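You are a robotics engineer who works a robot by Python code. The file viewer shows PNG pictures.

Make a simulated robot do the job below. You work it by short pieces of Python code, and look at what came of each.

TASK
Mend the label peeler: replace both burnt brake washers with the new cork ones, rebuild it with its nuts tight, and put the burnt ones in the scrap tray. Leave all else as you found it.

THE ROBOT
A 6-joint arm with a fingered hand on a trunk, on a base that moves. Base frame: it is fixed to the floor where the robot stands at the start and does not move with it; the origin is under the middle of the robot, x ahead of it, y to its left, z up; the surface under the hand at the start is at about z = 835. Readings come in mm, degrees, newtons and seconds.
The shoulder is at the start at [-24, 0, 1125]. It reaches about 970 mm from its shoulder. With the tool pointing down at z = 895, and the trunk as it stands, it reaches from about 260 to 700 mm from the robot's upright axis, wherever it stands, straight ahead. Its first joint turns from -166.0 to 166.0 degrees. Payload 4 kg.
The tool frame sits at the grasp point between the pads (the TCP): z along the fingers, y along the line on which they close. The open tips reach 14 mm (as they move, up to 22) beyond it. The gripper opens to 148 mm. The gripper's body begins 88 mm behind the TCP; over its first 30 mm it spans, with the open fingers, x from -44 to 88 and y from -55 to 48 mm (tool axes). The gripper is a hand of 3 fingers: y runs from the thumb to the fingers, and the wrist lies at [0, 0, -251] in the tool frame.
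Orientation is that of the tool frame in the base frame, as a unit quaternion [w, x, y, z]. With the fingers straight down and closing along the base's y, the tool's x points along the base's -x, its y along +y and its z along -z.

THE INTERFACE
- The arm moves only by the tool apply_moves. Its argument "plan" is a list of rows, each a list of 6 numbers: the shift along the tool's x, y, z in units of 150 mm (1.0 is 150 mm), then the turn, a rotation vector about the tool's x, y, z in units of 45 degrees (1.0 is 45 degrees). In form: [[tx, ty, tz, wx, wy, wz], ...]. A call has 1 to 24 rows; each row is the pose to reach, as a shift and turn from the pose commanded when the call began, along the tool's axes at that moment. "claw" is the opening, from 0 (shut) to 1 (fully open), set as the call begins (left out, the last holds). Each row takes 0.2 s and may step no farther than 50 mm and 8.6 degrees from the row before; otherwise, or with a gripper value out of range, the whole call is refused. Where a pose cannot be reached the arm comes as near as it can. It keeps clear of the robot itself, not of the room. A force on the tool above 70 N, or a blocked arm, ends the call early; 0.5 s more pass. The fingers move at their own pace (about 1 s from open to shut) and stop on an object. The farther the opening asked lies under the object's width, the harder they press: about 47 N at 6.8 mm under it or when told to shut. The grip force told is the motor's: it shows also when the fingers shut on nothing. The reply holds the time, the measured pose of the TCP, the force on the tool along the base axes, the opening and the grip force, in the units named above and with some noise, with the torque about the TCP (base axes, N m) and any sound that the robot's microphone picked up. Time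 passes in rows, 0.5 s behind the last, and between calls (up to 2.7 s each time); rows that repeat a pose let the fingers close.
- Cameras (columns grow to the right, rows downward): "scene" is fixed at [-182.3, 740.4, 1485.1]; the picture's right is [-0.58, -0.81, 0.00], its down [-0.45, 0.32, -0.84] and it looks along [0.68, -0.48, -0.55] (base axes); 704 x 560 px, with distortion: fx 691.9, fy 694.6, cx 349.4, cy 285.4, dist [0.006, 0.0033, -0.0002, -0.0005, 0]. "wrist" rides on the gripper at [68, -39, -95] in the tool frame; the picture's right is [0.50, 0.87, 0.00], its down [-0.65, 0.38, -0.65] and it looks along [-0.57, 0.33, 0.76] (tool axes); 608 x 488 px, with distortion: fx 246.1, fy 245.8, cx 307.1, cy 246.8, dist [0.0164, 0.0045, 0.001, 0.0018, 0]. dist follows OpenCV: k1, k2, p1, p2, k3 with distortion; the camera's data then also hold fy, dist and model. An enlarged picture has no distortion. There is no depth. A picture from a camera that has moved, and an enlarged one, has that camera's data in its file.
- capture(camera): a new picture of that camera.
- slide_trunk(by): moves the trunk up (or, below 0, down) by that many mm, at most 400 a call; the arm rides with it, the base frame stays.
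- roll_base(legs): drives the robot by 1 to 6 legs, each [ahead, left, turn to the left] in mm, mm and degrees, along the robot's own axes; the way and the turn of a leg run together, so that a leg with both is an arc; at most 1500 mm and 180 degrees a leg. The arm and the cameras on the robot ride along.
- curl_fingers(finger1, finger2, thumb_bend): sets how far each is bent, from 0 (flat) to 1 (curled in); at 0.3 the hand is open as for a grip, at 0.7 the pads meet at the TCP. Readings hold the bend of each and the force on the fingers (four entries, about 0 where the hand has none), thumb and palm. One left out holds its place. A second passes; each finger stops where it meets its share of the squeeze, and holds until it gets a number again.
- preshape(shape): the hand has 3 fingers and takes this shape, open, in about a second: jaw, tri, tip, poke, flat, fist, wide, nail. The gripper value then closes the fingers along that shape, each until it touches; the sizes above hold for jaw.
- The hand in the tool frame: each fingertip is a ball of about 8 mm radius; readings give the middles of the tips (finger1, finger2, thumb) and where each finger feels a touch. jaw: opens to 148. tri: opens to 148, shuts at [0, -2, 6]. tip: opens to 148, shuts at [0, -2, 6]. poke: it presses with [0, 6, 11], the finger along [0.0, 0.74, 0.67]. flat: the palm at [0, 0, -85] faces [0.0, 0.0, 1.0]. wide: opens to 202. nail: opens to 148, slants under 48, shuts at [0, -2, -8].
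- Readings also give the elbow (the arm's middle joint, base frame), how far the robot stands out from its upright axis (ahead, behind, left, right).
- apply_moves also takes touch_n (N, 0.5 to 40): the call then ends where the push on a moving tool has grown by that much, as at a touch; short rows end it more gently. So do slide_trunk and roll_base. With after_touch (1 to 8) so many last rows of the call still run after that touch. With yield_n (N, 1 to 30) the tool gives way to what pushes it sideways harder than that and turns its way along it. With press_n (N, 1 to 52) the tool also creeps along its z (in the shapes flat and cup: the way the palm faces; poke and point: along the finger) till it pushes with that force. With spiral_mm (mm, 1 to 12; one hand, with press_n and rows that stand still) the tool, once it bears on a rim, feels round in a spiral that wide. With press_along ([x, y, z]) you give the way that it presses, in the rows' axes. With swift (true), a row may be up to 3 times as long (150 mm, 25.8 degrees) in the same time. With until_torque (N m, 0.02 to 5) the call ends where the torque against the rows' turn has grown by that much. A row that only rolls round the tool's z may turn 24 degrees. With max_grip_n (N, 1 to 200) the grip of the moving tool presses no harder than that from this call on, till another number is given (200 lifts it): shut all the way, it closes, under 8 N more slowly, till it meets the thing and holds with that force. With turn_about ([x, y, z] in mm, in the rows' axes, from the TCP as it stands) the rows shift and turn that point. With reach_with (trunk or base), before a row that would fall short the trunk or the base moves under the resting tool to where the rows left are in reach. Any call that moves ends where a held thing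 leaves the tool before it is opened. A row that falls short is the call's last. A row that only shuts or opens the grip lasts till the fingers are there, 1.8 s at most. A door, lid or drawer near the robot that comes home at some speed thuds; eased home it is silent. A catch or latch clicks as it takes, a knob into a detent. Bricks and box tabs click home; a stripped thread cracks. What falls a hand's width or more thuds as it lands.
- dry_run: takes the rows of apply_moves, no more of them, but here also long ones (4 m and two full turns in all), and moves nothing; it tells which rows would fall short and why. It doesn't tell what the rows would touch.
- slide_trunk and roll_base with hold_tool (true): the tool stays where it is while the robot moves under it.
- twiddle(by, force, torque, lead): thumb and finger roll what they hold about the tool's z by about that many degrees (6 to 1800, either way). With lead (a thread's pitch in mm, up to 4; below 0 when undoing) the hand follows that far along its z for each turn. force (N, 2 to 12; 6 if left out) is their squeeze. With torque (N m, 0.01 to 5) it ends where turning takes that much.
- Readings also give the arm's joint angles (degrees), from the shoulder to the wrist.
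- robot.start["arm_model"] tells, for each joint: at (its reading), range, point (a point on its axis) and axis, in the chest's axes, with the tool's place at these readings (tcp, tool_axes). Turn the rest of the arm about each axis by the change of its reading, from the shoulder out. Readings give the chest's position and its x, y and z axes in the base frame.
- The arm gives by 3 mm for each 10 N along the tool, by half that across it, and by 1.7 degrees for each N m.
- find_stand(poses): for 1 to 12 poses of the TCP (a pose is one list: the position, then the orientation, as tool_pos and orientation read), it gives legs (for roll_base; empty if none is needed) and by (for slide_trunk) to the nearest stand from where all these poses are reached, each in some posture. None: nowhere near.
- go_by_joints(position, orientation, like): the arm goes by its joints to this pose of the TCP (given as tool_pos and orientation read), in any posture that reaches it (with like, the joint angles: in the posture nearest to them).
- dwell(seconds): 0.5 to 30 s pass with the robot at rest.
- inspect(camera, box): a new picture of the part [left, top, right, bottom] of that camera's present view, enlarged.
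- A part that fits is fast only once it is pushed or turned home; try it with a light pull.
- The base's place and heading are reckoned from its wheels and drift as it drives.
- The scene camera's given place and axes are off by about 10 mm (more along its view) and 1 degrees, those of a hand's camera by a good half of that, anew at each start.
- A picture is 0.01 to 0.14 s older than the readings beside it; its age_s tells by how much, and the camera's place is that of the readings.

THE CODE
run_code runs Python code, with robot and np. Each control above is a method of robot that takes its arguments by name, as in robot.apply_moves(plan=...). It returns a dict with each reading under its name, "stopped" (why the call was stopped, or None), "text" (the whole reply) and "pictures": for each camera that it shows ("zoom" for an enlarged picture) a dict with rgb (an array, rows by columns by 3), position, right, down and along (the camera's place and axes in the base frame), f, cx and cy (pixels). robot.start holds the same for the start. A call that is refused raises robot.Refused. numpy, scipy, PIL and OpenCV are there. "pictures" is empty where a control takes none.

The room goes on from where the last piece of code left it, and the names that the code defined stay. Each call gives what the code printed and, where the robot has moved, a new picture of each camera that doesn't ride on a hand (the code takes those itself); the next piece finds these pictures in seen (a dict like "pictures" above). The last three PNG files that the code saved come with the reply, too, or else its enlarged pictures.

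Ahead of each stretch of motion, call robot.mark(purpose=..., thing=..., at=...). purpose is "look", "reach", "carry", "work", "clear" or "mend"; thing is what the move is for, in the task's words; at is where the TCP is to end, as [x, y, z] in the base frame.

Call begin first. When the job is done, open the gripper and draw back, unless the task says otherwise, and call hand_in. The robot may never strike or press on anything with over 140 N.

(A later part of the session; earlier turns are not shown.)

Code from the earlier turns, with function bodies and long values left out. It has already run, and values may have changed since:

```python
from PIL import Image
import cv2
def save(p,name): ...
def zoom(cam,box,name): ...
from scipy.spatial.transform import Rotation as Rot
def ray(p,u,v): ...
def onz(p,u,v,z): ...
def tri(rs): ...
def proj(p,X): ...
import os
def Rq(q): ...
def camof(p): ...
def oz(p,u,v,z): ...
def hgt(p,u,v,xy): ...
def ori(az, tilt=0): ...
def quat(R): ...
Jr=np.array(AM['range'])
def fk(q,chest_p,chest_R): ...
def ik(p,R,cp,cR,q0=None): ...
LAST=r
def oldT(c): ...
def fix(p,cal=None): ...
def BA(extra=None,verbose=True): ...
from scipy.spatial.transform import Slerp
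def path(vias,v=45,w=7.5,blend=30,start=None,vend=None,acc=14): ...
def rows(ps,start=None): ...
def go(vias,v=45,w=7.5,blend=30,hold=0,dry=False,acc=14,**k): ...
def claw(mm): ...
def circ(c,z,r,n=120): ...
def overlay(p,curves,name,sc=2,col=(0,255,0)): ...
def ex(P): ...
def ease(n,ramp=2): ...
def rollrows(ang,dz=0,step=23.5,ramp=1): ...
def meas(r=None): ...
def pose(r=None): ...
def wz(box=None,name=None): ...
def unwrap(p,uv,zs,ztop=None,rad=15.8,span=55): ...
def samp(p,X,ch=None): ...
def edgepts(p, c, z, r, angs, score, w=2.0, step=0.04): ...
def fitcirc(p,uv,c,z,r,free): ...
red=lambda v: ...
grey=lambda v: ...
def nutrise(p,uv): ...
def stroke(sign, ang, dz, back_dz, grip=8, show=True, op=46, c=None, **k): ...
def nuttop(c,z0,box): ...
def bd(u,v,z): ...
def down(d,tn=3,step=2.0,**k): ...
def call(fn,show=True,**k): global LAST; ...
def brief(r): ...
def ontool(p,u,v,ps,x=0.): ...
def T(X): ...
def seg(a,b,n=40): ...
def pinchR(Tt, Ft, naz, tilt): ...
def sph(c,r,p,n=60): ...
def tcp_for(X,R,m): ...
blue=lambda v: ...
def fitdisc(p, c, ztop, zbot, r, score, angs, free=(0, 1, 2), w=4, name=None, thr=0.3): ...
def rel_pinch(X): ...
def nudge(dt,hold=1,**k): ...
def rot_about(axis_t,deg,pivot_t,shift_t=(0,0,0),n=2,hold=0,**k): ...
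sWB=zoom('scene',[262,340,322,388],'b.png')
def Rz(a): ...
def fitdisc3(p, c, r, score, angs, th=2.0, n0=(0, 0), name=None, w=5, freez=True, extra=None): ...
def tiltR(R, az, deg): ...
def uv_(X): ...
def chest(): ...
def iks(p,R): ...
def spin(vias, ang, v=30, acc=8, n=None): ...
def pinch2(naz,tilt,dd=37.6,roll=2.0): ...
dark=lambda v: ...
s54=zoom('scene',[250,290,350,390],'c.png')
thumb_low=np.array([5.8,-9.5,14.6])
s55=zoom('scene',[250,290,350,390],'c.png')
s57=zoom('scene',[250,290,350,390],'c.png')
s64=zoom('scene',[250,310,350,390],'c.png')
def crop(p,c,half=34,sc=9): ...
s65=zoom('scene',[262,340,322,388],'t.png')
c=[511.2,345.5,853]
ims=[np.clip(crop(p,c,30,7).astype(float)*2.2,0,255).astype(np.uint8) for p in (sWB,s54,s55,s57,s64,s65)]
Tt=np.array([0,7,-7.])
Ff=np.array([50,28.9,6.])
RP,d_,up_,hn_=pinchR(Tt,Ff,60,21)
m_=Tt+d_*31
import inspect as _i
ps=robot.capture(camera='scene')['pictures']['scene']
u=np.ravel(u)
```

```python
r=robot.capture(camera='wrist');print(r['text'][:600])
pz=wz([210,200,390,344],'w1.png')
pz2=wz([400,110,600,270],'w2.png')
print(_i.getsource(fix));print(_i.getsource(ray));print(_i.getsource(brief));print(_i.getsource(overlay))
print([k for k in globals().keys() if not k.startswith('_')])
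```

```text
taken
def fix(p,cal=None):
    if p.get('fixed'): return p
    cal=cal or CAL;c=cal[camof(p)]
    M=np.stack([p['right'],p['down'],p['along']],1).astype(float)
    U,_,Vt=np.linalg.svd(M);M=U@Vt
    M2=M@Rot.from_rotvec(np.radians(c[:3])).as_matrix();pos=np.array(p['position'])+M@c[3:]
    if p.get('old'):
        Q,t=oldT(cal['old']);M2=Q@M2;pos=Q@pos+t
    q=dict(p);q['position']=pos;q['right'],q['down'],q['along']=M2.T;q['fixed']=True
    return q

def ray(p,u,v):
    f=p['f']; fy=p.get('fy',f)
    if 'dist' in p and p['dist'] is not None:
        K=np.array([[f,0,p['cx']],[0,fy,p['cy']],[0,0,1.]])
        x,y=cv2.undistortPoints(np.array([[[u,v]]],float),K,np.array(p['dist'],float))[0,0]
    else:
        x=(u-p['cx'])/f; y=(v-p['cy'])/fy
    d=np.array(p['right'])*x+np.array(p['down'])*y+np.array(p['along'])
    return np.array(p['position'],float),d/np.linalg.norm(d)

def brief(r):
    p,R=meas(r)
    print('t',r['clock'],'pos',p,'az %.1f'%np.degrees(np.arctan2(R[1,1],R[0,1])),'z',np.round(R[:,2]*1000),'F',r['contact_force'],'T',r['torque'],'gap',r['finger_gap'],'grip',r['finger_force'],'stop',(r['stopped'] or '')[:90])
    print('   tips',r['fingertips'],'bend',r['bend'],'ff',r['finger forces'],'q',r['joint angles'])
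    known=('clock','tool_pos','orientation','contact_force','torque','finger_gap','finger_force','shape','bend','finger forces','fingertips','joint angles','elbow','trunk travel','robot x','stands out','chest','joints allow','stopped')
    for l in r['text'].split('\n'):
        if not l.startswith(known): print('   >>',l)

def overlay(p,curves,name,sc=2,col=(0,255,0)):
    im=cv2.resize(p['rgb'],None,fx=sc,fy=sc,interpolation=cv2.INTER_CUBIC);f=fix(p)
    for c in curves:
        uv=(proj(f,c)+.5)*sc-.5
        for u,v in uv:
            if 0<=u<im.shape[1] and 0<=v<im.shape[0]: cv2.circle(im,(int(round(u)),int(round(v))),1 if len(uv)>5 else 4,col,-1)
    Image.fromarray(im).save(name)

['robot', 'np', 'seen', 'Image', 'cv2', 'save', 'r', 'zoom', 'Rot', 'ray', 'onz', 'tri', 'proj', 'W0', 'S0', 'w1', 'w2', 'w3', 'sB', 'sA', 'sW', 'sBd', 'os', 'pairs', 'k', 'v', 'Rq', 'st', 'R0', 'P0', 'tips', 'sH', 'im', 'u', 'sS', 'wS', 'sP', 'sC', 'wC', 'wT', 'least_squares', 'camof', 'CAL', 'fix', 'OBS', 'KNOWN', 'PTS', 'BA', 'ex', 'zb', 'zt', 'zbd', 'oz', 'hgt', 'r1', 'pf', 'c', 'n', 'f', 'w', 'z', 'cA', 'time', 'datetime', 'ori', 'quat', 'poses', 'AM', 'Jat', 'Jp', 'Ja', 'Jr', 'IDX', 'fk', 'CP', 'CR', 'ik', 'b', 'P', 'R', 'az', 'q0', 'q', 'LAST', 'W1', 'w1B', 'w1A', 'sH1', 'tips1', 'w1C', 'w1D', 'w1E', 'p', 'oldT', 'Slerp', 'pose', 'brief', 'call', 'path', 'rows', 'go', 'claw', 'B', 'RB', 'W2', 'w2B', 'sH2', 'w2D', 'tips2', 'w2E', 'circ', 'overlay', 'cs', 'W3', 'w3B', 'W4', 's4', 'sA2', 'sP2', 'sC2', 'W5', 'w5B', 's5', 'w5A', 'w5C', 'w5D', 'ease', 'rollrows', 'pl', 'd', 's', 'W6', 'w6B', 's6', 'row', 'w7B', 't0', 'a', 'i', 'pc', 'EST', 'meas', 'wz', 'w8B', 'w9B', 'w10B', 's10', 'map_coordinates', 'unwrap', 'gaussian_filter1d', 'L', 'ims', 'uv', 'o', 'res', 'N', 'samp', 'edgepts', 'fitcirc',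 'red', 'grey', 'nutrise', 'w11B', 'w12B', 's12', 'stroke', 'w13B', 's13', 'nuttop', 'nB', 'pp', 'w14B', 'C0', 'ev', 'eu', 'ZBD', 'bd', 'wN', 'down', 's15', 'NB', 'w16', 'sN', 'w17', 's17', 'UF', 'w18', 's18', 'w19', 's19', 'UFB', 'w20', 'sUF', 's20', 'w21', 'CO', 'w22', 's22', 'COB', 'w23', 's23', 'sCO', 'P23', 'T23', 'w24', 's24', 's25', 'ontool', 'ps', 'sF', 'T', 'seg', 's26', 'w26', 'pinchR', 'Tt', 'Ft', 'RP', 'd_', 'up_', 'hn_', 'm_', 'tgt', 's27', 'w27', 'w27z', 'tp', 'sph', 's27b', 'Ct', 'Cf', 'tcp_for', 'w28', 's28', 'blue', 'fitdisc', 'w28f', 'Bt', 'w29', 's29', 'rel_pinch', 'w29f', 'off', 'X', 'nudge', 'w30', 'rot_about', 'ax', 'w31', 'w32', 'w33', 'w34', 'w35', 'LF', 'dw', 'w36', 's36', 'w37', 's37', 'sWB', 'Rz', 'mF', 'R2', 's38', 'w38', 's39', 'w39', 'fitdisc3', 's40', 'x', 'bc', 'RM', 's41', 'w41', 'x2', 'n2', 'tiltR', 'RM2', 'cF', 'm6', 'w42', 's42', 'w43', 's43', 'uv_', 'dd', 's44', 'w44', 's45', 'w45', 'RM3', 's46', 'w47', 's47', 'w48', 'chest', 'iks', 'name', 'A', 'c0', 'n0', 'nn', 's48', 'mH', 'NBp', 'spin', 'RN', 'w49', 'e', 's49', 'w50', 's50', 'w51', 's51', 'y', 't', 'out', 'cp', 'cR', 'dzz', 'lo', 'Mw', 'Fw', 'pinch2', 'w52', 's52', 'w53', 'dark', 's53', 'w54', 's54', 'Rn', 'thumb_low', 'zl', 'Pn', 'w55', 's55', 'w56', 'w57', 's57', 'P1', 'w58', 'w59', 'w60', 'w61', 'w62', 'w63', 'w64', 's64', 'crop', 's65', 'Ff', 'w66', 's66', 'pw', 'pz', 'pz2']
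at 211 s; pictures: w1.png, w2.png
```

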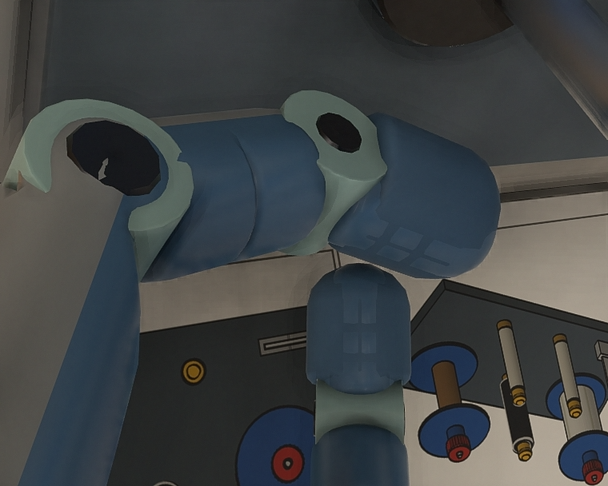

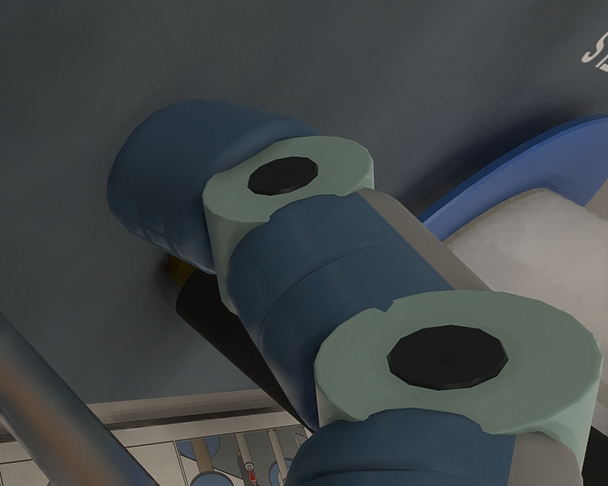

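```python
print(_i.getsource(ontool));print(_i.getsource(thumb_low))
def toolray(p,u,v):
    f=fix(p);o,d=ray(f,u,v);P_,R_=pose();return R_.T@(o-P_),R_.T@d
def onfinger(p,u,v,az,side):
    o,d=toolray(p,u,v);a=np.radians(az);er=np.array([np.cos(a),np.sin(a),0]);et=np.array([-np.sin(a),np.cos(a),0])
    s=(side-o@et)/(d@et);X=o+s*d;return np.array([X@er,X[2]])
for side in (9,10,11,12):
    print(side,'thumb K1',onfinger(pz,114,157,270,side),'K2',onfinger(pz,338,132,270,side),'| f1 K1',onfinger(pz2,447,357,30,-side),'K2',onfinger(pz2,282,176,30,-side))
for uv in [(500,205),(490,245),(470,270),(485,165),(450,140),(390,115)]:
    print(uv,onfinger(pz,*uv,270,0),onfinger(pz,*uv,270,4))
for uv in [(107,185),(125,140),(150,112),(200,100),(130,225)]:
    print(uv,onfinger(pz2,*uv,30,0),onfinger(pz2,*uv,30,-4))
```

```text
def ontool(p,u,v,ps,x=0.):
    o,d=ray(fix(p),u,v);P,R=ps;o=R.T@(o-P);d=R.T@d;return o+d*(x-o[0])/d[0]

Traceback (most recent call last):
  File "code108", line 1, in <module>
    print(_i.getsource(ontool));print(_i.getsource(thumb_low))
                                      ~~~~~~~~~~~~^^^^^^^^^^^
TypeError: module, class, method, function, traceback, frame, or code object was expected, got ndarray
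at 211 s; pictures: none, as the robot has not moved
```

```python
def toolray(p,u,v):
    f=fix(p);o,d=ray(f,u,v);P_,R_=pose();return R_.T@(o-P_),R_.T@d
def onfinger(p,u,v,az,side):
    o,d=toolray(p,u,v);a=np.radians(az);er=np.array([np.cos(a),np.sin(a),0]);et=np.array([-np.sin(a),np.cos(a),0])
    s=(side-o@et)/(d@et);X=o+s*d;return np.array([X@er,X[2]])
for side in (9,10,11,12):
    print(side,'thumb K1',onfinger(pz,114,157,270,side),'K2',onfinger(pz,338,132,270,side),'| f1 K1',onfinger(pz2,447,357,30,-side),'K2',onfinger(pz2,282,176,30,-side))
for uv in [(500,205),(490,245),(470,270),(485,165),(450,140),(390,115)]:
    print(uv,onfinger(pz,*uv,270,0),onfinger(pz,*uv,270,4))
for uv in [(107,185),(125,140),(150,112),(200,100),(130,225)]:
    print(uv,onfinger(pz2,*uv,30,0),onfinger(pz2,*uv,30,-4))
print(robot.start['text'][:1500])
```

```text
9 thumb K1 [ 34.75 -34.83] K2 [  8.94 -14.53] | f1 K1 [ 69.01 -46.72] K2 [ 72.48 -14.32]
10 thumb K1 [ 34.88 -35.91] K2 [  9.51 -15.96] | f1 K1 [ 68.5  -47.56] K2 [ 71.9  -15.69]
11 thumb K1 [ 35.   -36.99] K2 [ 10.08 -17.39] | f1 K1 [ 67.98 -48.39] K2 [ 71.33 -17.06]
12 thumb K1 [ 35.13 -38.07] K2 [ 10.64 -18.82] | f1 K1 [ 67.46 -49.23] K2 [ 70.75 -18.43]
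(500, 205) [-26.11  -1.38] [-22.06  -7.12]
(490, 245) [-22.42 -11.92] [-18.59 -17.03]
(470, 270) [-17.8  -18.98] [-14.24 -23.67]
(485, 165) [-24.52   7.43] [-20.56   1.17]
(450, 140) [-17.67   9.79] [-14.13   3.38]
(390, 115) [-5.79  8.79] [-2.94  2.45]
(107, 185) [61.2  13.99] [59.83  7.6 ]
(125, 140) [67.55 24.08] [65.82 17.12]
(150, 112) [73.2  28.81] [71.15 21.57]
(200, 100) [79.29 25.26] [76.89 18.22]
(130, 225) [60.05  1.72] [58.75 -3.97]
clock: 0.0
tool_pos: [474.9, 155.0, 1166.6]
orientation: [0.0, 0.0, 1.0, 0.0]
contact_force: [0.0, -0.7, -0.3]
torque: [0.01, 0.01, -0.01]
finger_gap: 147.7
finger_force: 0.0
shape: jaw
bend: [0.3, 0.3, 0.3]
finger forces: [0.0, 0.1, 0.1, 0.0, 0.0, 0.1]
fingertips: [[71.2, 41.2, 6.4], [-70.3, 41.4, 6.5], [0.2, -81.8, 5.8]]
joint angles: [-18.8, 15.0, 0.0, 80.6, -2.5, 77.1, -70.8]
elbow: [148.4, 44.0, 1459.1]
trunk travel left (down, up): [-275.0, 42.0]
robot x, y, heading: [-0.4, -1.4, 0.1]
stands out: [557.0, 278.0, 331.0, 260.0]
chest position: [-55.3, 0.2, 1129.4]
chest axes: [[0.9912, 0.0, -0.1322], [0.0, 1.0, 0.0], [0.1322, 0.0, 0.9912]]
at 211 s; pictures: none, as the robot has not moved
```

```python
FB=np.array([35.,-91.]);L1,L2,L3=55.,32.,22.5
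FAZ=[30,150,270]
def fjoints(r,z,s):
    s=np.radians(s);K2=np.array([r+L3*np.sin(s),z-L3*np.cos(s)]);v=K2-FB;D=min(np.linalg.norm(v),L1+L2-.01)
    a=np.arccos((L1**2+D**2-L2**2)/(2*L1*D));b=np.arctan2(v[0],v[1]);K1=FB+L1*np.array([np.sin(b+a),np.cos(b+a)])
    return np.array([FB,K1,K2,[r,z]])
def f3d(i,J):
    a=np.radians(FAZ[i]);return np.c_[J[:,0]*np.cos(a),J[:,0]*np.sin(a),J[:,1]]
def handpts(F):
    # F: three (r,z,slant); returns sample points and radii in the tool frame, and a label
    P=[];Rr=[];Lb=[]
    for i,f in enumerate(F):
        J=f3d(i,fjoints(*f))
        for k,rad in enumerate((10.5,9.5,8.5)):
            for t in np.linspace(0,1,10): P.append(J[k]*(1-t)+J[k+1]*t);Rr.append(rad);Lb.append('f%d.%d'%(i+1,k))
    for a in np.radians(np.arange(0,360,6)):
        for z in (-91,-100,-115,-130):
            P.append([42*np.cos(a),42*np.sin(a),z]);Rr.append(6);Lb.append('palm')
        for r in (10,20,30): P.append([r*np.cos(a),r*np.sin(a),-91]);Rr.append(6);Lb.append('palm')
    P.append([68,-39,-100]);Rr.append(20);Lb.append('cam')
    return np.array(P),np.array(Rr),np.array(Lb)
def clear_post(Pt,R,F,c,ztop,rad,z0=849):
    P,Rr,Lb=handpts(F);W=Pt+P@R.T
    dh=np.maximum(np.hypot(W[:,0]-c[0],W[:,1]-c[1])-rad,0);dv=np.maximum(W[:,2]-ztop,0)
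    d=np.hypot(dh,dv)-Rr;out={}
    for g in ('f1','f2','f3','palm','cam'):
        k=np.char.startswith(Lb,g);out[g]=round(float(d[k].min()),1)
    return out
def lowz(Pt,R,F):
    P,Rr,Lb=handpts(F);W=Pt+P@R.T;return {g:round(float((W[:,2]-Rr)[np.char.startswith(Lb,g)].min()),1) for g in ('f1','f2','f3','palm','cam')}
SB=np.array([511.2,345.5])
P_,R_=pose();Fnow=[(67.8,6.6,10),(50.2,5.9,10),(-13,-15,88)]
print(clear_post(P_,R_,Fnow,SB,976.3,5),lowz(P_,R_,Fnow))
def nailR(naz,tilt,lat):
    # pair thumb+finger1, the spindle leans towards finger 2 by tilt and towards finger 1's side by lat
    er=np.array([-.866,.5,0]);et=np.array([.5,.866,0]);t=np.radians(tilt);l=np.radians(lat)
    up=(er*np.sin(t)-np.array([0,0,1.])*np.cos(t))*np.cos(l)+et*np.sin(l);hn=er*np.cos(t)+np.array([0,0,1.])*np.sin(t)
    a=np.radians(naz);Hn=np.array([np.cos(a),np.sin(a),0]);Up=np.array([0,0,1.])
    return np.stack([Hn,Up,np.cross(Hn,Up)],1)@np.stack([hn,up,np.cross(hn,up)],1).T
for tilt in (36,39,42):
  for lat in (4,6,8):
    R=nailR(45,tilt,lat);F=[(38,-6,55),(28,-8,60),(28,-8,60)]
    m=(f3d(0,fjoints(*F[0]))[3]+f3d(2,fjoints(*F[2]))[3])/2
    Pt=np.r_[SB,861]-R@m
    print(tilt,lat,clear_post(Pt,R,F,SB,976.3,4.5),lowz(Pt,R,F))
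```

```text
{'f1': 9.9, 'f2': 57.9, 'f3': 17.3, 'palm': 14.2, 'cam': 76.4} {'f1': 877.7, 'f2': 869.1, 'f3': 875.9, 'palm': 934.3, 'cam': 933.5}
36 4 {'f1': 15.7, 'f2': -3.8, 'f3': 15.7, 'palm': -6.0, 'cam': 80.5} {'f1': 852.2, 'f2': 879.1, 'f3': 852.8, 'palm': 907.4, 'cam': 879.5}
36 6 {'f1': 15.7, 'f2': -0.5, 'f3': 15.7, 'palm': -6.0, 'cam': 80.5} {'f1': 853.2, 'f2': 878.9, 'f3': 851.8, 'palm': 906.9, 'cam': 879.2}
36 8 {'f1': 15.7, 'f2': 2.8, 'f3': 15.7, 'palm': -5.3, 'cam': 80.7} {'f1': 854.2, 'f2': 878.6, 'f3': 850.8, 'palm': 906.2, 'cam': 878.9}
39 4 {'f1': 15.7, 'f2': -4.1, 'f3': 15.7, 'palm': -2.0, 'cam': 82.3} {'f1': 852.1, 'f2': 880.9, 'f3': 852.9, 'palm': 903.6, 'cam': 874.0}
39 6 {'f1': 15.7, 'f2': -0.8, 'f3': 15.7, 'palm': -1.3, 'cam': 82.4} {'f1': 853.1, 'f2': 880.7, 'f3': 851.7, 'palm': 903.2, 'cam': 873.7}
39 8 {'f1': 15.7, 'f2': 2.4, 'f3': 15.7, 'palm': -0.2, 'cam': 82.5} {'f1': 854.2, 'f2': 880.4, 'f3': 850.1, 'palm': 902.5, 'cam': 873.4}
42 4 {'f1': 15.7, 'f2': -4.2, 'f3': 15.7, 'palm': 3.2, 'cam': 83.9} {'f1': 852.1, 'f2': 882.6, 'f3': 852.6, 'palm': 899.8, 'cam': 868.3}
42 6 {'f1': 15.7, 'f2': -1.0, 'f3': 15.7, 'palm': 3.9, 'cam': 83.9} {'f1': 853.1, 'f2': 882.4, 'f3': 851.0, 'palm': 899.4, 'cam': 868.1}
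42 8 {'f1': 15.7, 'f2': 2.2, 'f3': 15.7, 'palm': 4.7, 'cam': 84.0} {'f1': 854.1, 'f2': 882.1, 'f3': 849.4, 'palm': 898.7, 'cam': 867.9}
at 211 s; pictures: none, as the robot has not moved
```

```python
RNL=nailR(45,42,7)
mt=np.array([18.6,-10.7,0])+8*np.array([.5,.866,0])
Ph=np.r_[SB,908]-RNL@mt;print(Ph,quat(RNL))
ps_=path([(Ph,RNL)],30,7.5,30,acc=14);print(len(ps_))
Fopen=[(82,6,10)]*3
for k,(p_,R_) in enumerate(ps_):
    print(k,p_,clear_post(p_,R_,Fnow,SB,976.3,5),clear_post(p_,R_,Fopen,SB,976.3,5),lowz(p_,R_,Fopen))
go([(Ph,RNL)],v=30,dry=True)
```

```text
[529.35 349.9  921.27] [0.24908546523635539, -0.09993250151433365, 0.9267234377157477, 0.2629707134594702]
7
0 [536.91 327.78 878.11] {'f1': 12.2, 'f2': 54.6, 'f3': 15.5, 'palm': 11.9, 'cam': 77.3} {'f1': 11.4, 'f2': 54.6, 'f3': 75.4, 'palm': 11.9, 'cam': 77.3} {'f1': 882.6, 'f2': 880.4, 'f3': 829.6, 'palm': 936.9, 'cam': 933.3}
1 [535.69 331.33 885.04] {'f1': 17.2, 'f2': 46.1, 'f3': 11.4, 'palm': 8.9, 'cam': 79.4} {'f1': 16.4, 'f2': 46.1, 'f3': 71.8, 'palm': 8.9, 'cam': 79.4} {'f1': 884.0, 'f2': 894.3, 'f3': 835.2, 'palm': 941.9, 'cam': 932.5}
2 [534.13 335.91 893.97] {'f1': 23.7, 'f2': 36.2, 'f3': 6.5, 'palm': 11.5, 'cam': 81.7} {'f1': 23.0, 'f2': 36.2, 'f3': 67.7, 'palm': 11.5, 'cam': 81.7} {'f1': 885.5, 'f2': 912.0, 'f3': 843.2, 'palm': 946.8, 'cam': 930.9}
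3 [532.56 340.49 902.91] {'f1': 30.2, 'f2': 28.4, 'f3': 2.0, 'palm': 18.2, 'cam': 83.6} {'f1': 29.5, 'f2': 28.4, 'f3': 64.3, 'palm': 18.2, 'cam': 83.6} {'f1': 886.9, 'f2': 929.3, 'f3': 851.9, 'palm': 950.3, 'cam': 928.7}
4 [531.   345.06 911.83] {'f1': 36.1, 'f2': 23.4, 'f3': -1.4, 'palm': 24.5, 'cam': 84.7} {'f1': 35.7, 'f2': 23.5, 'f3': 61.4, 'palm': 24.5, 'cam': 84.7} {'f1': 888.3, 'f2': 945.9, 'f3': 861.5, 'palm': 952.6, 'cam': 926.0}
5 [529.84 348.46 918.47] {'f1': 37.9, 'f2': 22.6, 'f3': -3.0, 'palm': 29.3, 'cam': 85.0} {'f1': 39.9, 'f2': 22.7, 'f3': 59.6, 'palm': 29.3, 'cam': 85.0} {'f1': 889.3, 'f2': 957.9, 'f3': 869.1, 'palm': 953.7, 'cam': 923.9}
6 [529.35 349.9  921.27] {'f1': 38.6, 'f2': 23.0, 'f3': -3.6, 'palm': 31.5, 'cam': 84.9} {'f1': 41.5, 'f2': 23.0, 'f3': 58.9, 'palm': 31.5, 'cam': 84.9} {'f1': 889.8, 'f2': 962.8, 'f3': 872.5, 'palm': 954.0, 'cam': 923.0}
7 would fall short: row 6, 7 (row 6: joint 6 at its end (1 is at the shoulder); short by 3.0 mm and 3.0 degrees; another posture of the arm reaches the last pose; with reach_with the robot looks for a place from which the rows are in reach)
fingertips at the last pose, as now bent (base frame): [[472.0, 379.0, 902.0], [561.0, 377.0, 950.0], [519.0, 353.0, 939.0]]
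at 211 s; pictures: scene
```

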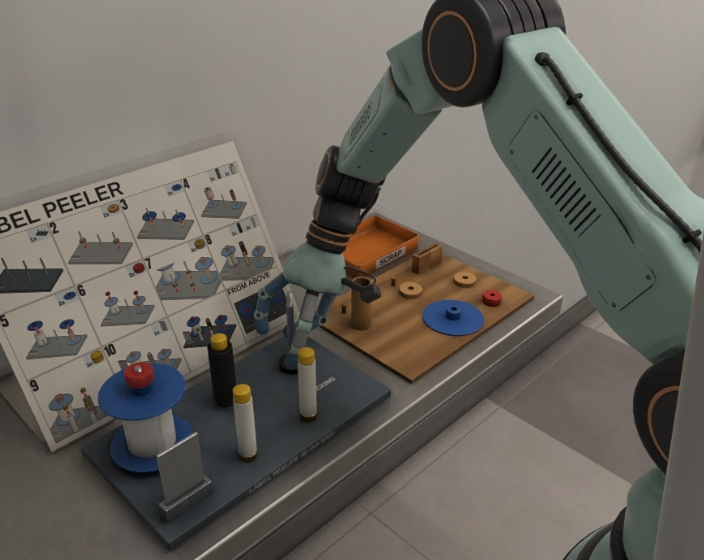

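```python
print(Jr)
q_=np.array(LAST['joint angles'])
for naz in (30,45,55,60,70,80,90):
    R=nailR(naz,42,7)
    for z in (908,861,990):
        Pp=np.r_[SB,z]-R@mt
        try: print(naz,z,iks(Pp,R))
        except Exception as e: print(e);break
```

```text
[[-164.  164.]
 [ -84.  118.]
 [   0.    0.]
 [   2.  147.]
 [-164.  164.]
 [-115.  115.]
 [-172.  172.]]
30 908 [array([ 11.47,  28.21,   0.  , 120.44, 110.78,  29.41, 165.47]), array([ 11.47,  28.21,   0.  , 120.44, -69.21, -29.42, -14.54])]
30 861 [array([ 11.3 ,  34.9 ,   0.  , 119.53, 119.83,  31.82, 155.14]), array([ 11.3 ,  34.9 ,   0.  , 119.53, -60.17, -31.82, -24.87])]
30 990 [array([  11.77,   17.57,    0.  ,  119.59,   89.44,   27.53, -170.61]), array([ 11.77,  17.57,   0.  , 119.59, -90.55, -27.54,   9.39])]
45 908 [array([ 14.57,  31.05,   0.  , 113.88, -92.24, -37.  ,  -6.31])]
45 861 [array([ 14.37,  37.29,   0.  , 113.  ,  95.03,  37.02, 164.79]), array([ 14.37,  37.29,   0.  , 113.  , -84.97, -37.03, -15.21])]
45 990 [array([  14.92,   21.19,    0.  ,  113.06,   73.94,   38.94, -169.18]), array([  14.92,   21.19,    0.  ,  113.06, -106.05,  -38.95,   10.81])]
55 908 [array([  15.77,   33.35,    0.  ,  108.63, -104.06,  -42.9 ,   -3.55])]
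55 861 [array([ 15.57,  39.28,   0.  , 107.76,  81.52,  41.79, 169.11]), array([ 15.57,  39.29,   0.  , 107.76, -98.47, -41.8 , -10.89])]
55 990 [array([  16.13,   24.02,    0.  ,  107.82,   66.01,   46.46, -170.01]), array([  16.13,   24.02,    0.  ,  107.82, -113.98,  -46.46,    9.99])]
60 908 [array([  16.13,   34.6 ,    0.  ,  105.8 , -109.15,  -46.02,   -2.78])]
60 861 [array([ 15.93,  40.39,   0.  , 104.93,  75.64,  44.48, 170.63]), array([  15.93,   40.39,    0.  ,  104.93, -104.35,  -44.48,   -9.38])]
60 990 [array([  16.49,   25.53,    0.  ,  104.99,   62.51,   50.18, -170.72]), array([  16.49,   25.53,    0.  ,  104.99, -117.48,  -50.18,    9.28])]
70 908 [array([  16.41,   37.26,    0.  ,   99.8 , -118.01,  -52.49,   -2.25])]
70 861 [array([  16.22,   42.78,    0.  ,   98.93, -114.57,  -50.31,   -7.52])]
70 990 [array([  16.75,   28.67,    0.  ,   98.99, -123.8 ,  -57.55,    7.43])]
80 908 [array([  16.17,   40.1 ,    0.  ,   93.45, -125.48,  -59.15,   -2.78])]
80 861 [array([  15.99,   45.38,    0.  ,   92.57, -123.11,  -56.56,   -6.99])]
80 990 [array([  16.49,   31.95,    0.  ,   92.63, -129.4 ,  -64.81,    5.11])]
90 908 [array([  15.48,   43.06,    0.  ,   86.85, -131.94,  -65.89,   -4.17])]
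90 861 [array([  15.32,   48.14,    0.  ,   85.96, -130.37,  -63.05,   -7.56])]
90 990 [array([  15.78,   35.32,    0.  ,   86.01, -134.46,  -71.95,    2.36])]
at 211 s; pictures: none, as the robot has not moved
```

```python
def nailR2(naz,tilt,lat):
    # pair thumb+finger2, the spindle leans towards finger 1 by tilt and towards finger 2's side by lat
    er=np.array([.866,.5,0]);et=np.array([-.5,.866,0]);t=np.radians(tilt);l=np.radians(lat)
    up=(er*np.sin(t)-np.array([0,0,1.])*np.cos(t))*np.cos(l)+et*np.sin(l);hn=er*np.cos(t)+np.array([0,0,1.])*np.sin(t)
    a=np.radians(naz);Hn=np.array([np.cos(a),np.sin(a),0]);Up=np.array([0,0,1.])
    return np.stack([Hn,Up,np.cross(Hn,Up)],1)@np.stack([hn,up,np.cross(hn,up)],1).T
OBST=[((407,379),956,12),((392,477),956,12),((498,454),956,15),((546,194.7),921,16)]
def clear_all(Pt,R,F,obst=None):
    return [min(clear_post(Pt,R,F,c,zt,r).values()) for c,zt,r in (obst or OBST)]
mt2=np.array([-18.6,-10.7,0])+8*np.array([-.5,.866,0])
for naz in (45,60,75,90):
    R=nailR2(naz,42,7)
    for z in (908,861,990):
        Pp=np.r_[SB,z]-R@mt2;print(naz,z,ik(Pp,R,*chest(),q_),clear_all(Pp,R,Fopen if z>870 else [(45,0,40)]*3))
RNL=nailR2(70,42,7);Ph=np.r_[SB,908]-RNL@mt2
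ps_=path([(Ph,RNL)],30,8,30,acc=14);print(len(ps_))
for k,(p_,R_) in enumerate(ps_):
    print(k,p_,clear_post(p_,R_,Fnow,SB,976.3,5),clear_post(p_,R_,Fopen,SB,976.3,5),lowz(p_,R_,Fopen),clear_all(p_,R_,Fopen))
```

```text
45 908 (array([  8.83,  26.92,   0.  , 123.46, 117.36,  28.74, -99.82]), np.float64(9.996366171044624e-14)) [6.2, 79.1, 50.0, 59.9]
45 861 (array([   8.7 ,   33.84,    0.  ,  122.54,  126.27,   31.87, -109.99]), np.float64(2.3756667865187837e-13)) [0.1, 61.7, 47.9, 65.9]
45 990 (array([  9.07,  15.86,   0.  , 122.6 ,  94.5 ,  25.53, -74.44]), np.float64(3.78615882118815e-12)) [17.4, 82.4, 55.4, 92.3]
60 908 (array([ 12.87,  29.23,   0.  , 118.08,  92.74,  35.88, -91.09]), np.float64(6.392911010764695e-13)) [4.2, 92.6, 29.9, 68.8]
60 861 (array([  12.69,   35.75,    0.  ,  117.18,  100.55,   36.44, -100.57]), np.float64(3.355278217916885e-12)) [-8.5, 78.6, 38.4, 65.2]
60 990 (array([ 13.2 ,  18.89,   0.  , 117.24,  77.34,  37.06, -72.33]), np.float64(1.992567176181615e-13)) [12.9, 92.8, 75.2, 99.2]
75 908 (array([ 15.36,  32.37,   0.  , 110.86,  74.27,  44.51, -87.08]), np.float64(1.416851965672916e-13)) [16.1, 108.7, 14.6, 76.4]
75 861 (array([ 15.16,  38.43,   0.  , 109.99,  79.67,  43.23, -94.33]), np.float64(3.1747359230634154e-13)) [3.9, 100.6, 33.8, 62.4]
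75 990 (array([ 15.72,  22.83,   0.  , 110.05,  64.82,  48.38, -73.79]), np.float64(2.869464823540544e-13)) [17.1, 108.9, 90.3, 110.6]
90 908 (array([ 16.36,  36.14,   0.  , 102.31,  60.23,  53.99, -86.32]), np.float64(3.1307790175759786e-13)) [31.6, 95.7, 11.4, 74.3]
90 861 (array([ 16.17,  41.77,   0.  , 101.45,  63.52,  51.64, -91.52]), np.float64(2.809837544403749e-13)) [26.3, 110.8, 35.5, 47.4]
90 990 (array([ 16.72,  27.36,   0.  , 101.51,  54.75,  59.38, -76.81]), np.float64(2.513277470718394e-13)) [32.2, 128.0, 89.6, 125.1]
11
0 [536.29 327.65 876.8 ] {'f1': 8.4, 'f2': 57.7, 'f3': 16.3, 'palm': 13.6, 'cam': 74.9} {'f1': 7.7, 'f2': 58.4, 'f3': 75.8, 'palm': 13.6, 'cam': 74.9} {'f1': 885.3, 'f2': 875.4, 'f3': 828.0, 'palm': 934.8, 'cam': 935.2} [40.7, 109.0, 61.0, 27.2]
1 [533.67 330.94 880.85] {'f1': 5.7, 'f2': 56.9, 'f3': 13.9, 'palm': 12.5, 'cam': 71.5} {'f1': 5.0, 'f2': 58.0, 'f3': 69.3, 'palm': 12.5, 'cam': 71.5} {'f1': 892.9, 'f2': 878.0, 'f3': 830.1, 'palm': 936.1, 'cam': 939.1} [42.3, 103.9, 51.5, 37.1]
2 [530.44 335.   885.84] {'f1': 2.9, 'f2': 55.3, 'f3': 10.9, 'palm': 12.4, 'cam': 68.1} {'f1': 2.4, 'f2': 57.0, 'f3': 61.0, 'palm': 12.4, 'cam': 68.1} {'f1': 902.4, 'f2': 880.8, 'f3': 833.2, 'palm': 937.8, 'cam': 944.3} [46.7, 99.6, 40.5, 43.7]
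3 [527.22 339.05 890.82] {'f1': 1.3, 'f2': 53.0, 'f3': 7.1, 'palm': 13.5, 'cam': 65.5} {'f1': 0.7, 'f2': 55.5, 'f3': 53.9, 'palm': 13.5, 'cam': 65.5} {'f1': 911.7, 'f2': 883.1, 'f3': 836.9, 'palm': 939.5, 'cam': 950.0} [52.8, 97.6, 30.5, 47.5]
4 [523.99 343.1  895.81] {'f1': 0.3, 'f2': 49.9, 'f3': 2.3, 'palm': 15.9, 'cam': 63.7} {'f1': -0.2, 'f2': 53.7, 'f3': 48.7, 'palm': 15.9, 'cam': 63.7} {'f1': 920.9, 'f2': 885.0, 'f3': 841.1, 'palm': 941.4, 'cam': 956.1} [58.2, 97.9, 21.7, 51.9]
5 [520.77 347.16 900.79] {'f1': 2.7, 'f2': 46.0, 'f3': -3.0, 'palm': 19.2, 'cam': 63.1} {'f1': 1.8, 'f2': 51.6, 'f3': 46.1, 'palm': 19.2, 'cam': 63.1} {'f1': 929.9, 'f2': 886.4, 'f3': 846.0, 'palm': 943.4, 'cam': 962.6} [48.3, 100.0, 14.7, 57.1]
6 [517.54 351.21 905.77] {'f1': 7.3, 'f2': 41.4, 'f3': -8.5, 'palm': 22.2, 'cam': 63.8} {'f1': 6.2, 'f2': 49.3, 'f3': 46.5, 'palm': 22.2, 'cam': 63.8} {'f1': 938.6, 'f2': 887.6, 'f3': 851.5, 'palm': 945.6, 'cam': 969.5} [40.5, 103.6, 10.1, 63.3]
7 [514.32 355.26 910.76] {'f1': 12.6, 'f2': 36.1, 'f3': -8.5, 'palm': 24.8, 'cam': 66.0} {'f1': 11.5, 'f2': 46.9, 'f3': 49.8, 'palm': 24.8, 'cam': 66.0} {'f1': 946.8, 'f2': 888.4, 'f3': 857.6, 'palm': 948.0, 'cam': 976.7} [35.9, 108.4, 8.5, 70.1]
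8 [511.09 359.31 915.74] {'f1': 18.2, 'f2': 30.0, 'f3': -8.1, 'palm': 27.9, 'cam': 69.3} {'f1': 17.0, 'f2': 44.4, 'f3': 55.4, 'palm': 27.9, 'cam': 69.3} {'f1': 954.7, 'f2': 889.1, 'f3': 864.4, 'palm': 950.7, 'cam': 984.3} [28.1, 114.0, 11.2, 75.2]
9 [508.57 362.48 919.64] {'f1': 22.5, 'f2': 24.8, 'f3': -4.8, 'palm': 30.4, 'cam': 72.7} {'f1': 21.2, 'f2': 42.4, 'f3': 58.1, 'palm': 30.4, 'cam': 72.7} {'f1': 960.5, 'f2': 889.6, 'f3': 870.0, 'palm': 953.0, 'cam': 990.3} [17.2, 107.9, 16.2, 74.0]
10 [507.52 363.81 921.27] {'f1': 24.3, 'f2': 22.5, 'f3': -3.6, 'palm': 31.5, 'cam': 74.3} {'f1': 23.0, 'f2': 41.5, 'f3': 58.9, 'palm': 31.5, 'cam': 74.3} {'f1': 962.8, 'f2': 889.8, 'f3': 872.5, 'palm': 954.0, 'cam': 992.9} [12.9, 102.8, 18.7, 73.8]
at 211 s; pictures: none, as the robot has not moved
```

```python
RNL=nailR2(88,42,7);Ph=np.r_[SB,908]-RNL@mt2
P_,R_=pose();sl=Slerp([0,1],Rot.from_matrix([R_,RNL]))
best=[]
for dx in (-8,0,8,16):
  for dy in (-16,-8,0,8):
    via=P_*.6+Ph*.4+[dx,dy,22]
    ps_=path([(via,sl(.35).as_matrix()),(Ph,RNL)],30,8,30,acc=14);m=[]
    for k,(p_,Rk) in enumerate(ps_):
        Fs=[Fopen] if k>4 else [Fnow,[(82,6,10),(82,6,10),(8+74*min(1,k/3),6,10)]]
        for F in Fs: m.append(min(min(clear_post(p_,Rk,F,SB,976.3,5).values()),min(lowz(p_,Rk,F).values())-849,min(clear_all(p_,Rk,F))))
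    best.append((min(m),dx,dy,len(ps_)))
print(sorted(best)[::-1][:6])
```

```text
[(4.1, 8, -16, 9), (1.3, 8, -8, 9), (0.6, 0, -16, 9), (-1.0, 16, -16, 9), (-2.0, 8, 0, 9), (-2.4, 16, 8, 9)]
at 211 s; pictures: none, as the robot has not moved
```

```python
import itertools
def evalpath(vias,v=30,verbose=False):
    ps_=path(vias,v,8,30,acc=14);m=[]
    for k,(p_,Rk) in enumerate(ps_):
        Fs=[Fopen] if k>4 else ([Fnow] if k<3 else [])+[[(82,6,10),(82,6,10),(8+74*min(1,k/3),6,10)]]
        for F in Fs:
            a=clear_post(p_,Rk,F,SB,976.3,5);b=lowz(p_,Rk,F);c=clear_all(p_,Rk,F);m.append(min(min(a.values()),min(b.values())-849,min(c)))
            if verbose: print(k,a,min(b.values()),c)
    return min(m),len(ps_)
best=[]
for dx,dy,dz,fr in itertools.product((0,8,16),(-28,-20,-12),(22,32),(.2,.35,.5)):
    via=P_*.6+Ph*.4+[dx,dy,dz]
    best.append((evalpath([(via,sl(fr).as_matrix()),(Ph,RNL)]),dx,dy,dz,fr))
best=sorted(best)[::-1];print(best[:6])
_,dx,dy,dz,fr=best[0];VI=[(P_*.6+Ph*.4+[dx,dy,dz],sl(fr).as_matrix()),(Ph,RNL)];evalpath(VI,verbose=True);go(VI,v=30,w=8,dry=True)
```

```text
[((10.9, 9), 0, -28, 32, 0.2), ((10.6, 9), 8, -28, 22, 0.2), ((10.5, 9), 0, -28, 22, 0.2), ((10.4, 9), 8, -28, 32, 0.2), ((10.3, 9), 0, -28, 32, 0.35), ((10.3, 9), 0, -28, 22, 0.35)]
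0 {'f1': 12.5, 'f2': 55.7, 'f3': 16.8, 'palm': 18.3, 'cam': 79.5} 878.9 [52.9, 124.3, 70.3, 40.0]
0 {'f1': 11.8, 'f2': 59.7, 'f3': 21.3, 'palm': 18.3, 'cam': 79.5} 867.9 [39.9, 111.7, 66.3, 40.0]
1 {'f1': 17.9, 'f2': 51.3, 'f3': 16.8, 'palm': 37.0, 'cam': 86.6} 900.7 [51.0, 123.9, 72.7, 48.7]
1 {'f1': 17.0, 'f2': 63.4, 'f3': 40.8, 'palm': 37.0, 'cam': 86.6} 879.9 [38.3, 111.2, 68.0, 34.6]
2 {'f1': 21.1, 'f2': 46.3, 'f3': 10.9, 'palm': 46.2, 'cam': 86.7} 911.1 [48.1, 116.0, 63.8, 60.4]
2 {'f1': 19.3, 'f2': 62.4, 'f3': 54.5, 'palm': 46.2, 'cam': 86.7} 880.1 [38.3, 103.3, 58.3, 41.0]
3 {'f1': 19.1, 'f2': 62.0, 'f3': 68.9, 'palm': 47.2, 'cam': 83.6} 869.8 [44.4, 99.1, 47.3, 55.9]
4 {'f1': 19.8, 'f2': 59.1, 'f3': 62.4, 'palm': 45.6, 'cam': 79.9} 870.2 [52.5, 95.8, 35.8, 62.5]
5 {'f1': 20.7, 'f2': 54.1, 'f3': 58.1, 'palm': 41.1, 'cam': 76.4} 870.1 [61.7, 94.2, 24.8, 65.1]
6 {'f1': 21.9, 'f2': 48.6, 'f3': 58.2, 'palm': 36.7, 'cam': 74.5} 870.8 [52.4, 94.9, 16.2, 69.3]
7 {'f1': 22.7, 'f2': 43.7, 'f3': 59.6, 'palm': 33.0, 'cam': 74.1} 871.9 [36.0, 96.9, 12.0, 73.6]
8 {'f1': 23.0, 'f2': 41.5, 'f3': 58.9, 'palm': 31.5, 'cam': 74.3} 872.5 [29.2, 98.0, 11.0, 75.5]
9 every row is in reach
fingertips at the last pose, as now bent (base frame): [[500.0, 416.0, 962.0], [547.0, 346.0, 905.0], [511.0, 356.0, 939.0]]
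at 211 s; pictures: scene
```

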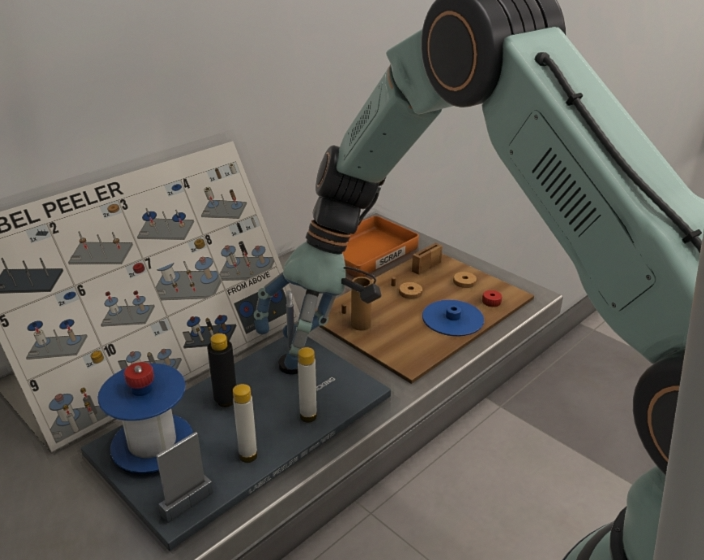

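```python
robot.mark(purpose='reach',thing='burnt brake washer of the backing reel',at=[float(x) for x in Ph])
r=go(VI,v=30,w=8,claw=1.0)
r=call('preshape',shape='nail')
w70=wz(None,'w0.png')
```

```text
t 213.1 pos [504.  361.9 920.5] az 22.6 z [ 114.  666. -737.] F [0.5, 0.6, -0.9] T [0.0, 0.01, 0.02] gap 146.8 grip 0.1 stop 
   tips [[70.6, 40.9, 6.5], [-70.4, 41.0, 6.1], [0.2, -81.6, 5.8]] bend [0.3, 0.3, 0.31] ff [0.0, 0.1, 0.0, 0.0, 0.0, 0.1] q [16.2, 35.8, 0.0, 103.4, 61.9, 52.7, -86.4]
   est [503.41 361.86 920.73] innov [ 1.96  0.12 -0.77]
t 214.0 pos [504.  361.9 920.9] az 22.6 z [ 114.  666. -737.] F [0.2, 0.7, -0.7] T [0.0, 0.02, -0.02] gap 146.8 grip 0.1 stop 
   tips [[70.6, 40.9, 6.5], [-70.4, 41.0, 6.1], [0.2, -81.6, 5.8]] bend [0.3, 0.3, 0.31] ff [0.1, 0.1, 0.0, 0.0, 0.0, 0.0] q [16.2, 35.8, 0.0, 103.4, 61.9, 52.7, -86.3]
   est [503.65 361.88 920.8 ] innov [0.59 0.04 0.17]
at 214 s; pictures: scene, w0.png
```

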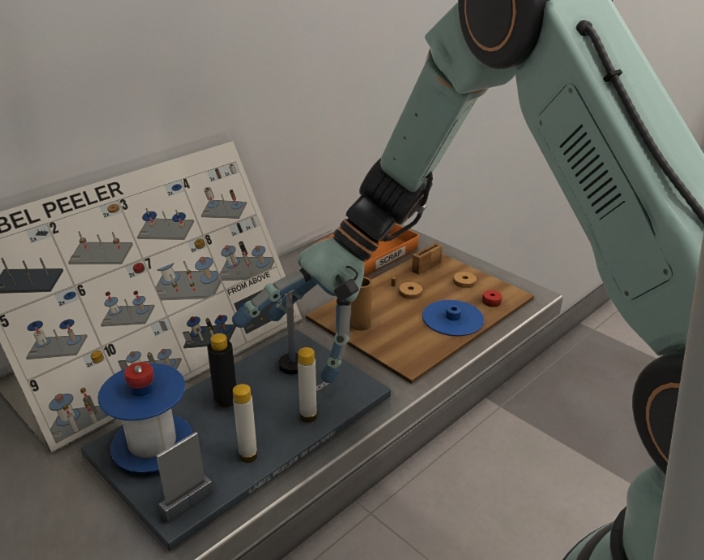

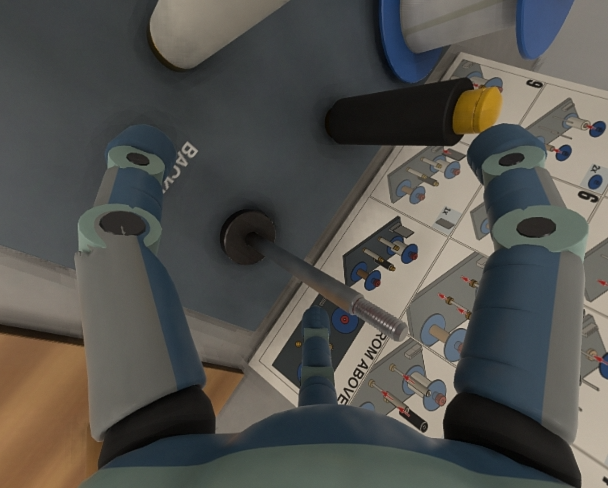

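```python
P2=np.r_[SB,894]-RNL@mt2
for F in ([(44,6,10)]*3,[(44,-8,60)]*3): print(clear_post(P2,RNL,F,SB,976.3,4.5),lowz(P2,RNL,F))
r=go([(P2,RNL)],v=8,hold=1,claw=claw(72),max_grip_n=10)
w71=wz(None,'w0.png')
```

```text
{'f1': 11.0, 'f2': 17.6, 'f3': 32.3, 'palm': 21.6, 'cam': 70.2} {'f1': 923.6, 'f2': 884.4, 'f3': 875.1, 'palm': 940.0, 'cam': 978.9}
{'f1': 14.7, 'f2': 16.7, 'f3': 33.8, 'palm': 21.6, 'cam': 70.2} {'f1': 933.9, 'f2': 894.7, 'f3': 884.2, 'palm': 940.0, 'cam': 978.9}
t 215.0 pos [500.9 361.3 908.5] az 22.6 z [ 113.  665. -739.] F [-0.1, 0.8, -0.2] T [0.04, 0.01, -0.01] gap 101.7 grip 0.0 stop 
   tips [[46.2, 25.7, 6.2], [-46.9, 27.8, 6.0], [-0.2, -61.3, 6.8]] bend [0.46, 0.45, 0.4] ff [0.0, 0.1, 0.1, 0.0, 0.0, 0.0] q [16.2, 37.2, 0.0, 103.5, 62.9, 51.9, -88.0]
   est [501.24 361.44 908.13] innov [-1.14 -0.48  1.23]
at 215 s; pictures: scene, w0.png
```

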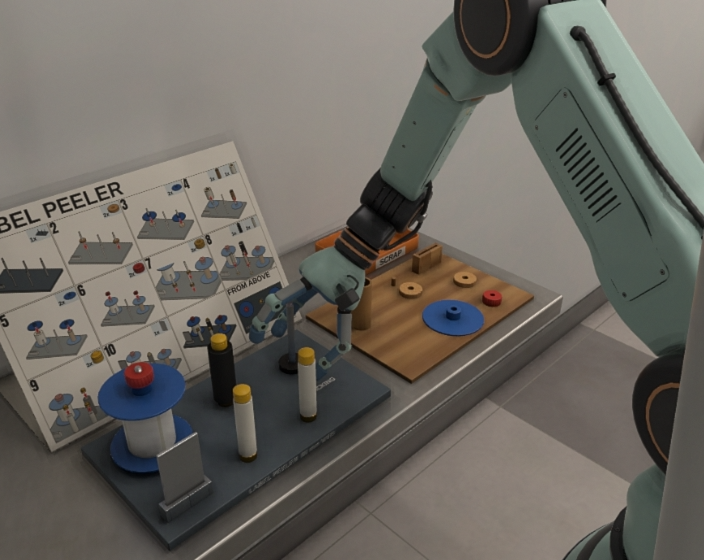

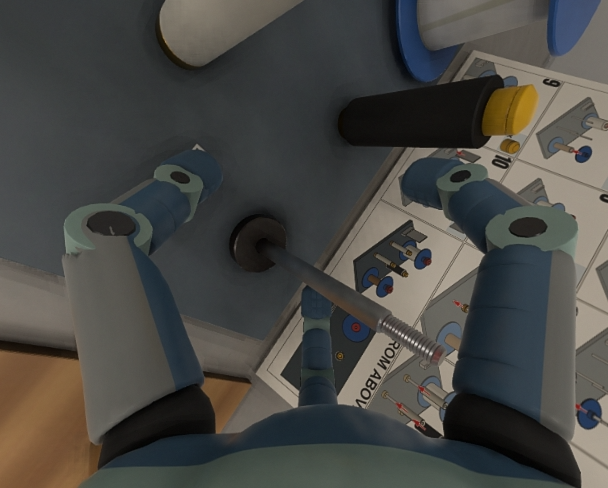

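```python
P2=np.r_[SB,890]-RNL@mt2
r=go([(P2,RNL)],v=2,hold=2)
w72=wz(None,'w0.png')
```

```text
t 216.6 pos [500.7 362.8 901.7] az 22.6 z [ 114.  666. -737.] F [0.2, 0.0, 0.0] T [0.0, 0.03, -0.01] gap 71.2 grip 0.0 stop 
   tips [[38.0, 20.5, 6.3], [-37.8, 21.8, 5.6], [0.3, -44.3, 6.3]] bend [0.51, 0.51, 0.5] ff [0.0, 0.1, 0.0, 0.1, 0.1, 0.0] q [16.1, 37.9, 0.0, 103.3, 63.4, 51.7, -88.6]
   >> mean force: [0.17, 0.29, -0.26]
   est [501.1  362.49 902.17] innov [-1.34  1.02 -1.57]
at 217 s; pictures: scene, w0.png
```

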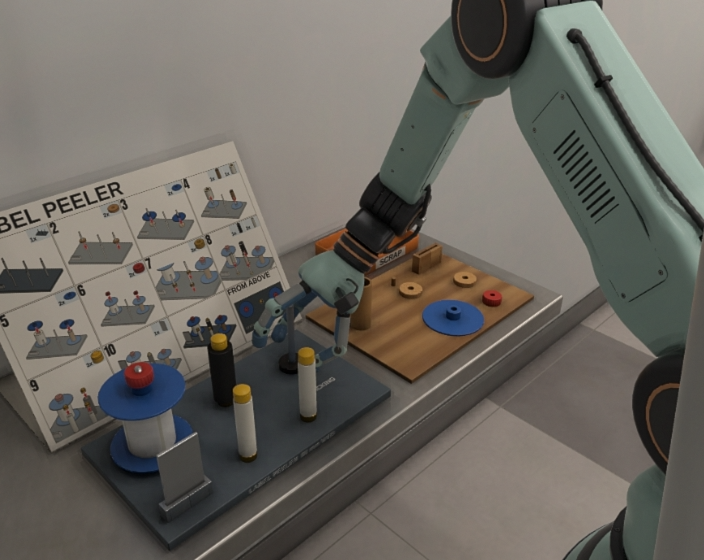

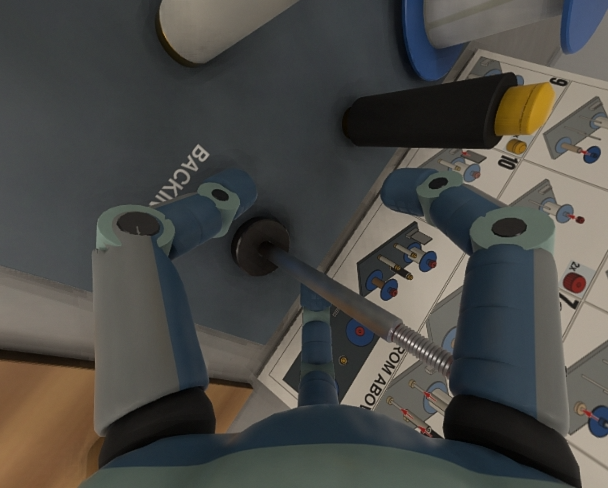

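```python
mt3=np.array([-13.9,-8,-3])+5*np.array([-.5,.866,0])
P3=np.r_[SB,890]-RNL@mt3;print(P3)
for F in ([(32,6,10)]*3,[(32,-8,60)]*3): print(clear_post(P3,RNL,F,SB,976.3,4.5),lowz(P3,RNL,F))
r=go([(P3,RNL)],v=3,hold=4,claw=claw(48))
w73=wz(None,'w0.png');w73z=wz([170,130,430,338],'w1.png')
```

```text
[505.67 359.63 897.83]
{'f1': 1.0, 'f2': 10.8, 'f3': 19.3, 'palm': 15.4, 'cam': 65.3} {'f1': 906.2, 'f2': 877.7, 'f3': 870.9, 'palm': 930.6, 'cam': 969.5}
{'f1': 3.7, 'f2': 9.3, 'f3': 20.1, 'palm': 15.4, 'cam': 65.3} {'f1': 916.5, 'f2': 888.0, 'f3': 880.0, 'palm': 930.6, 'cam': 969.5}
t 218.2 pos [506.9 360.1 897.1] az 22.1 z [ 113.  667. -736.] F [-0.2, 0.3, -0.4] T [-0.02, -0.01, 0.0] gap 48.7 grip 0.1 stop 
   tips [[28.6, 16.3, -8.0], [-28.6, 15.7, -8.3], [0.0, -31.8, -7.8]] bend [0.61, 0.61, 0.49] ff [0.0, 0.1, 0.0, 0.0, 0.0, 0.0] q [16.3, 38.9, 0.0, 102.1, 63.3, 51.9, -88.1]
   >> mean force: [0.02, 0.16, -0.29]
   est [506.53 359.96 897.32] innov [ 1.23  0.47 -0.73]
at 218 s; pictures: scene, w0.png, w1.png
```

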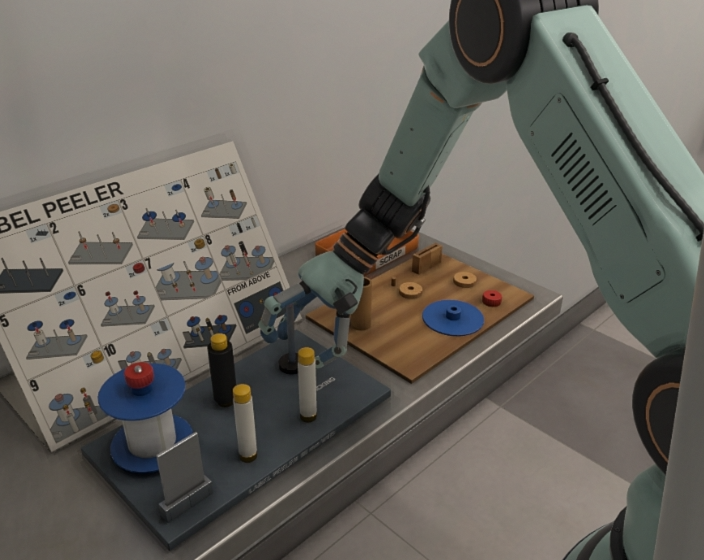

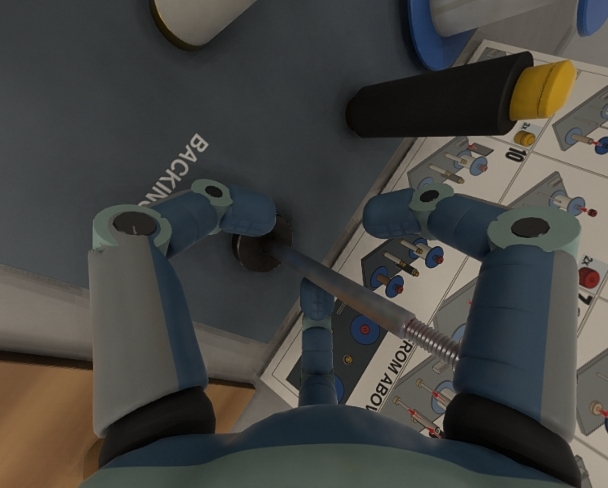

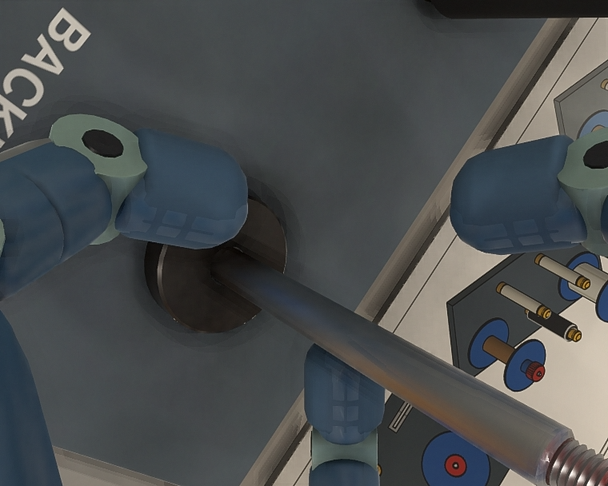

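```python
print('thumb K1',onfinger(w73,135,222,270,10),'K2',onfinger(w73z,102,143,270,10),'f1 K1',onfinger(w73,531,228,30,-10),'K2',onfinger(w73,429,197,30,-10))
for s in (60,65,70,75): print(s,fjoints(32,-8,s))
print(fitdisc(w72,SB,857,849,20,dark,np.arange(0,360,10),free=(0,1),name='w2.png'))
w72c=w72
overlay(w73z,[circ(SB,857,20),circ(SB,849,20),circ(SB,956,5),circ(SB,857,5.5)],'w1.png',sc=1)
u=np.ravel(proj(fix(ps),np.array([511.2,345.5,880])));s73=zoom('scene',[int(u[0]-60),int(u[1]-60),int(u[0]+60),int(u[1]+36)],'s1.png')
```

```text
thumb K1 [ 63.67 -44.13] K2 [ 51.01 -14.44] f1 K1 [ 66.57 -48.68] K2 [ 52.37 -20.3 ]
60 [[ 35.   -91.  ]
 [ 67.75 -46.81]
 [ 51.49 -19.25]
 [ 32.    -8.  ]]
65 [[ 35.   -91.  ]
 [ 66.76 -46.1 ]
 [ 52.39 -17.51]
 [ 32.    -8.  ]]
70 [[ 35.   -91.  ]
 [ 65.48 -45.22]
 [ 53.14 -15.7 ]
 [ 32.    -8.  ]]
75 [[ 35.   -91.  ]
 [ 63.86 -44.18]
 [ 53.73 -13.82]
 [ 32.    -8.  ]]
(array([1.93, 1.56, 0.  ]), 0.33, 31)
at 218 s; pictures: w2.png, w1.png, s1.png
```

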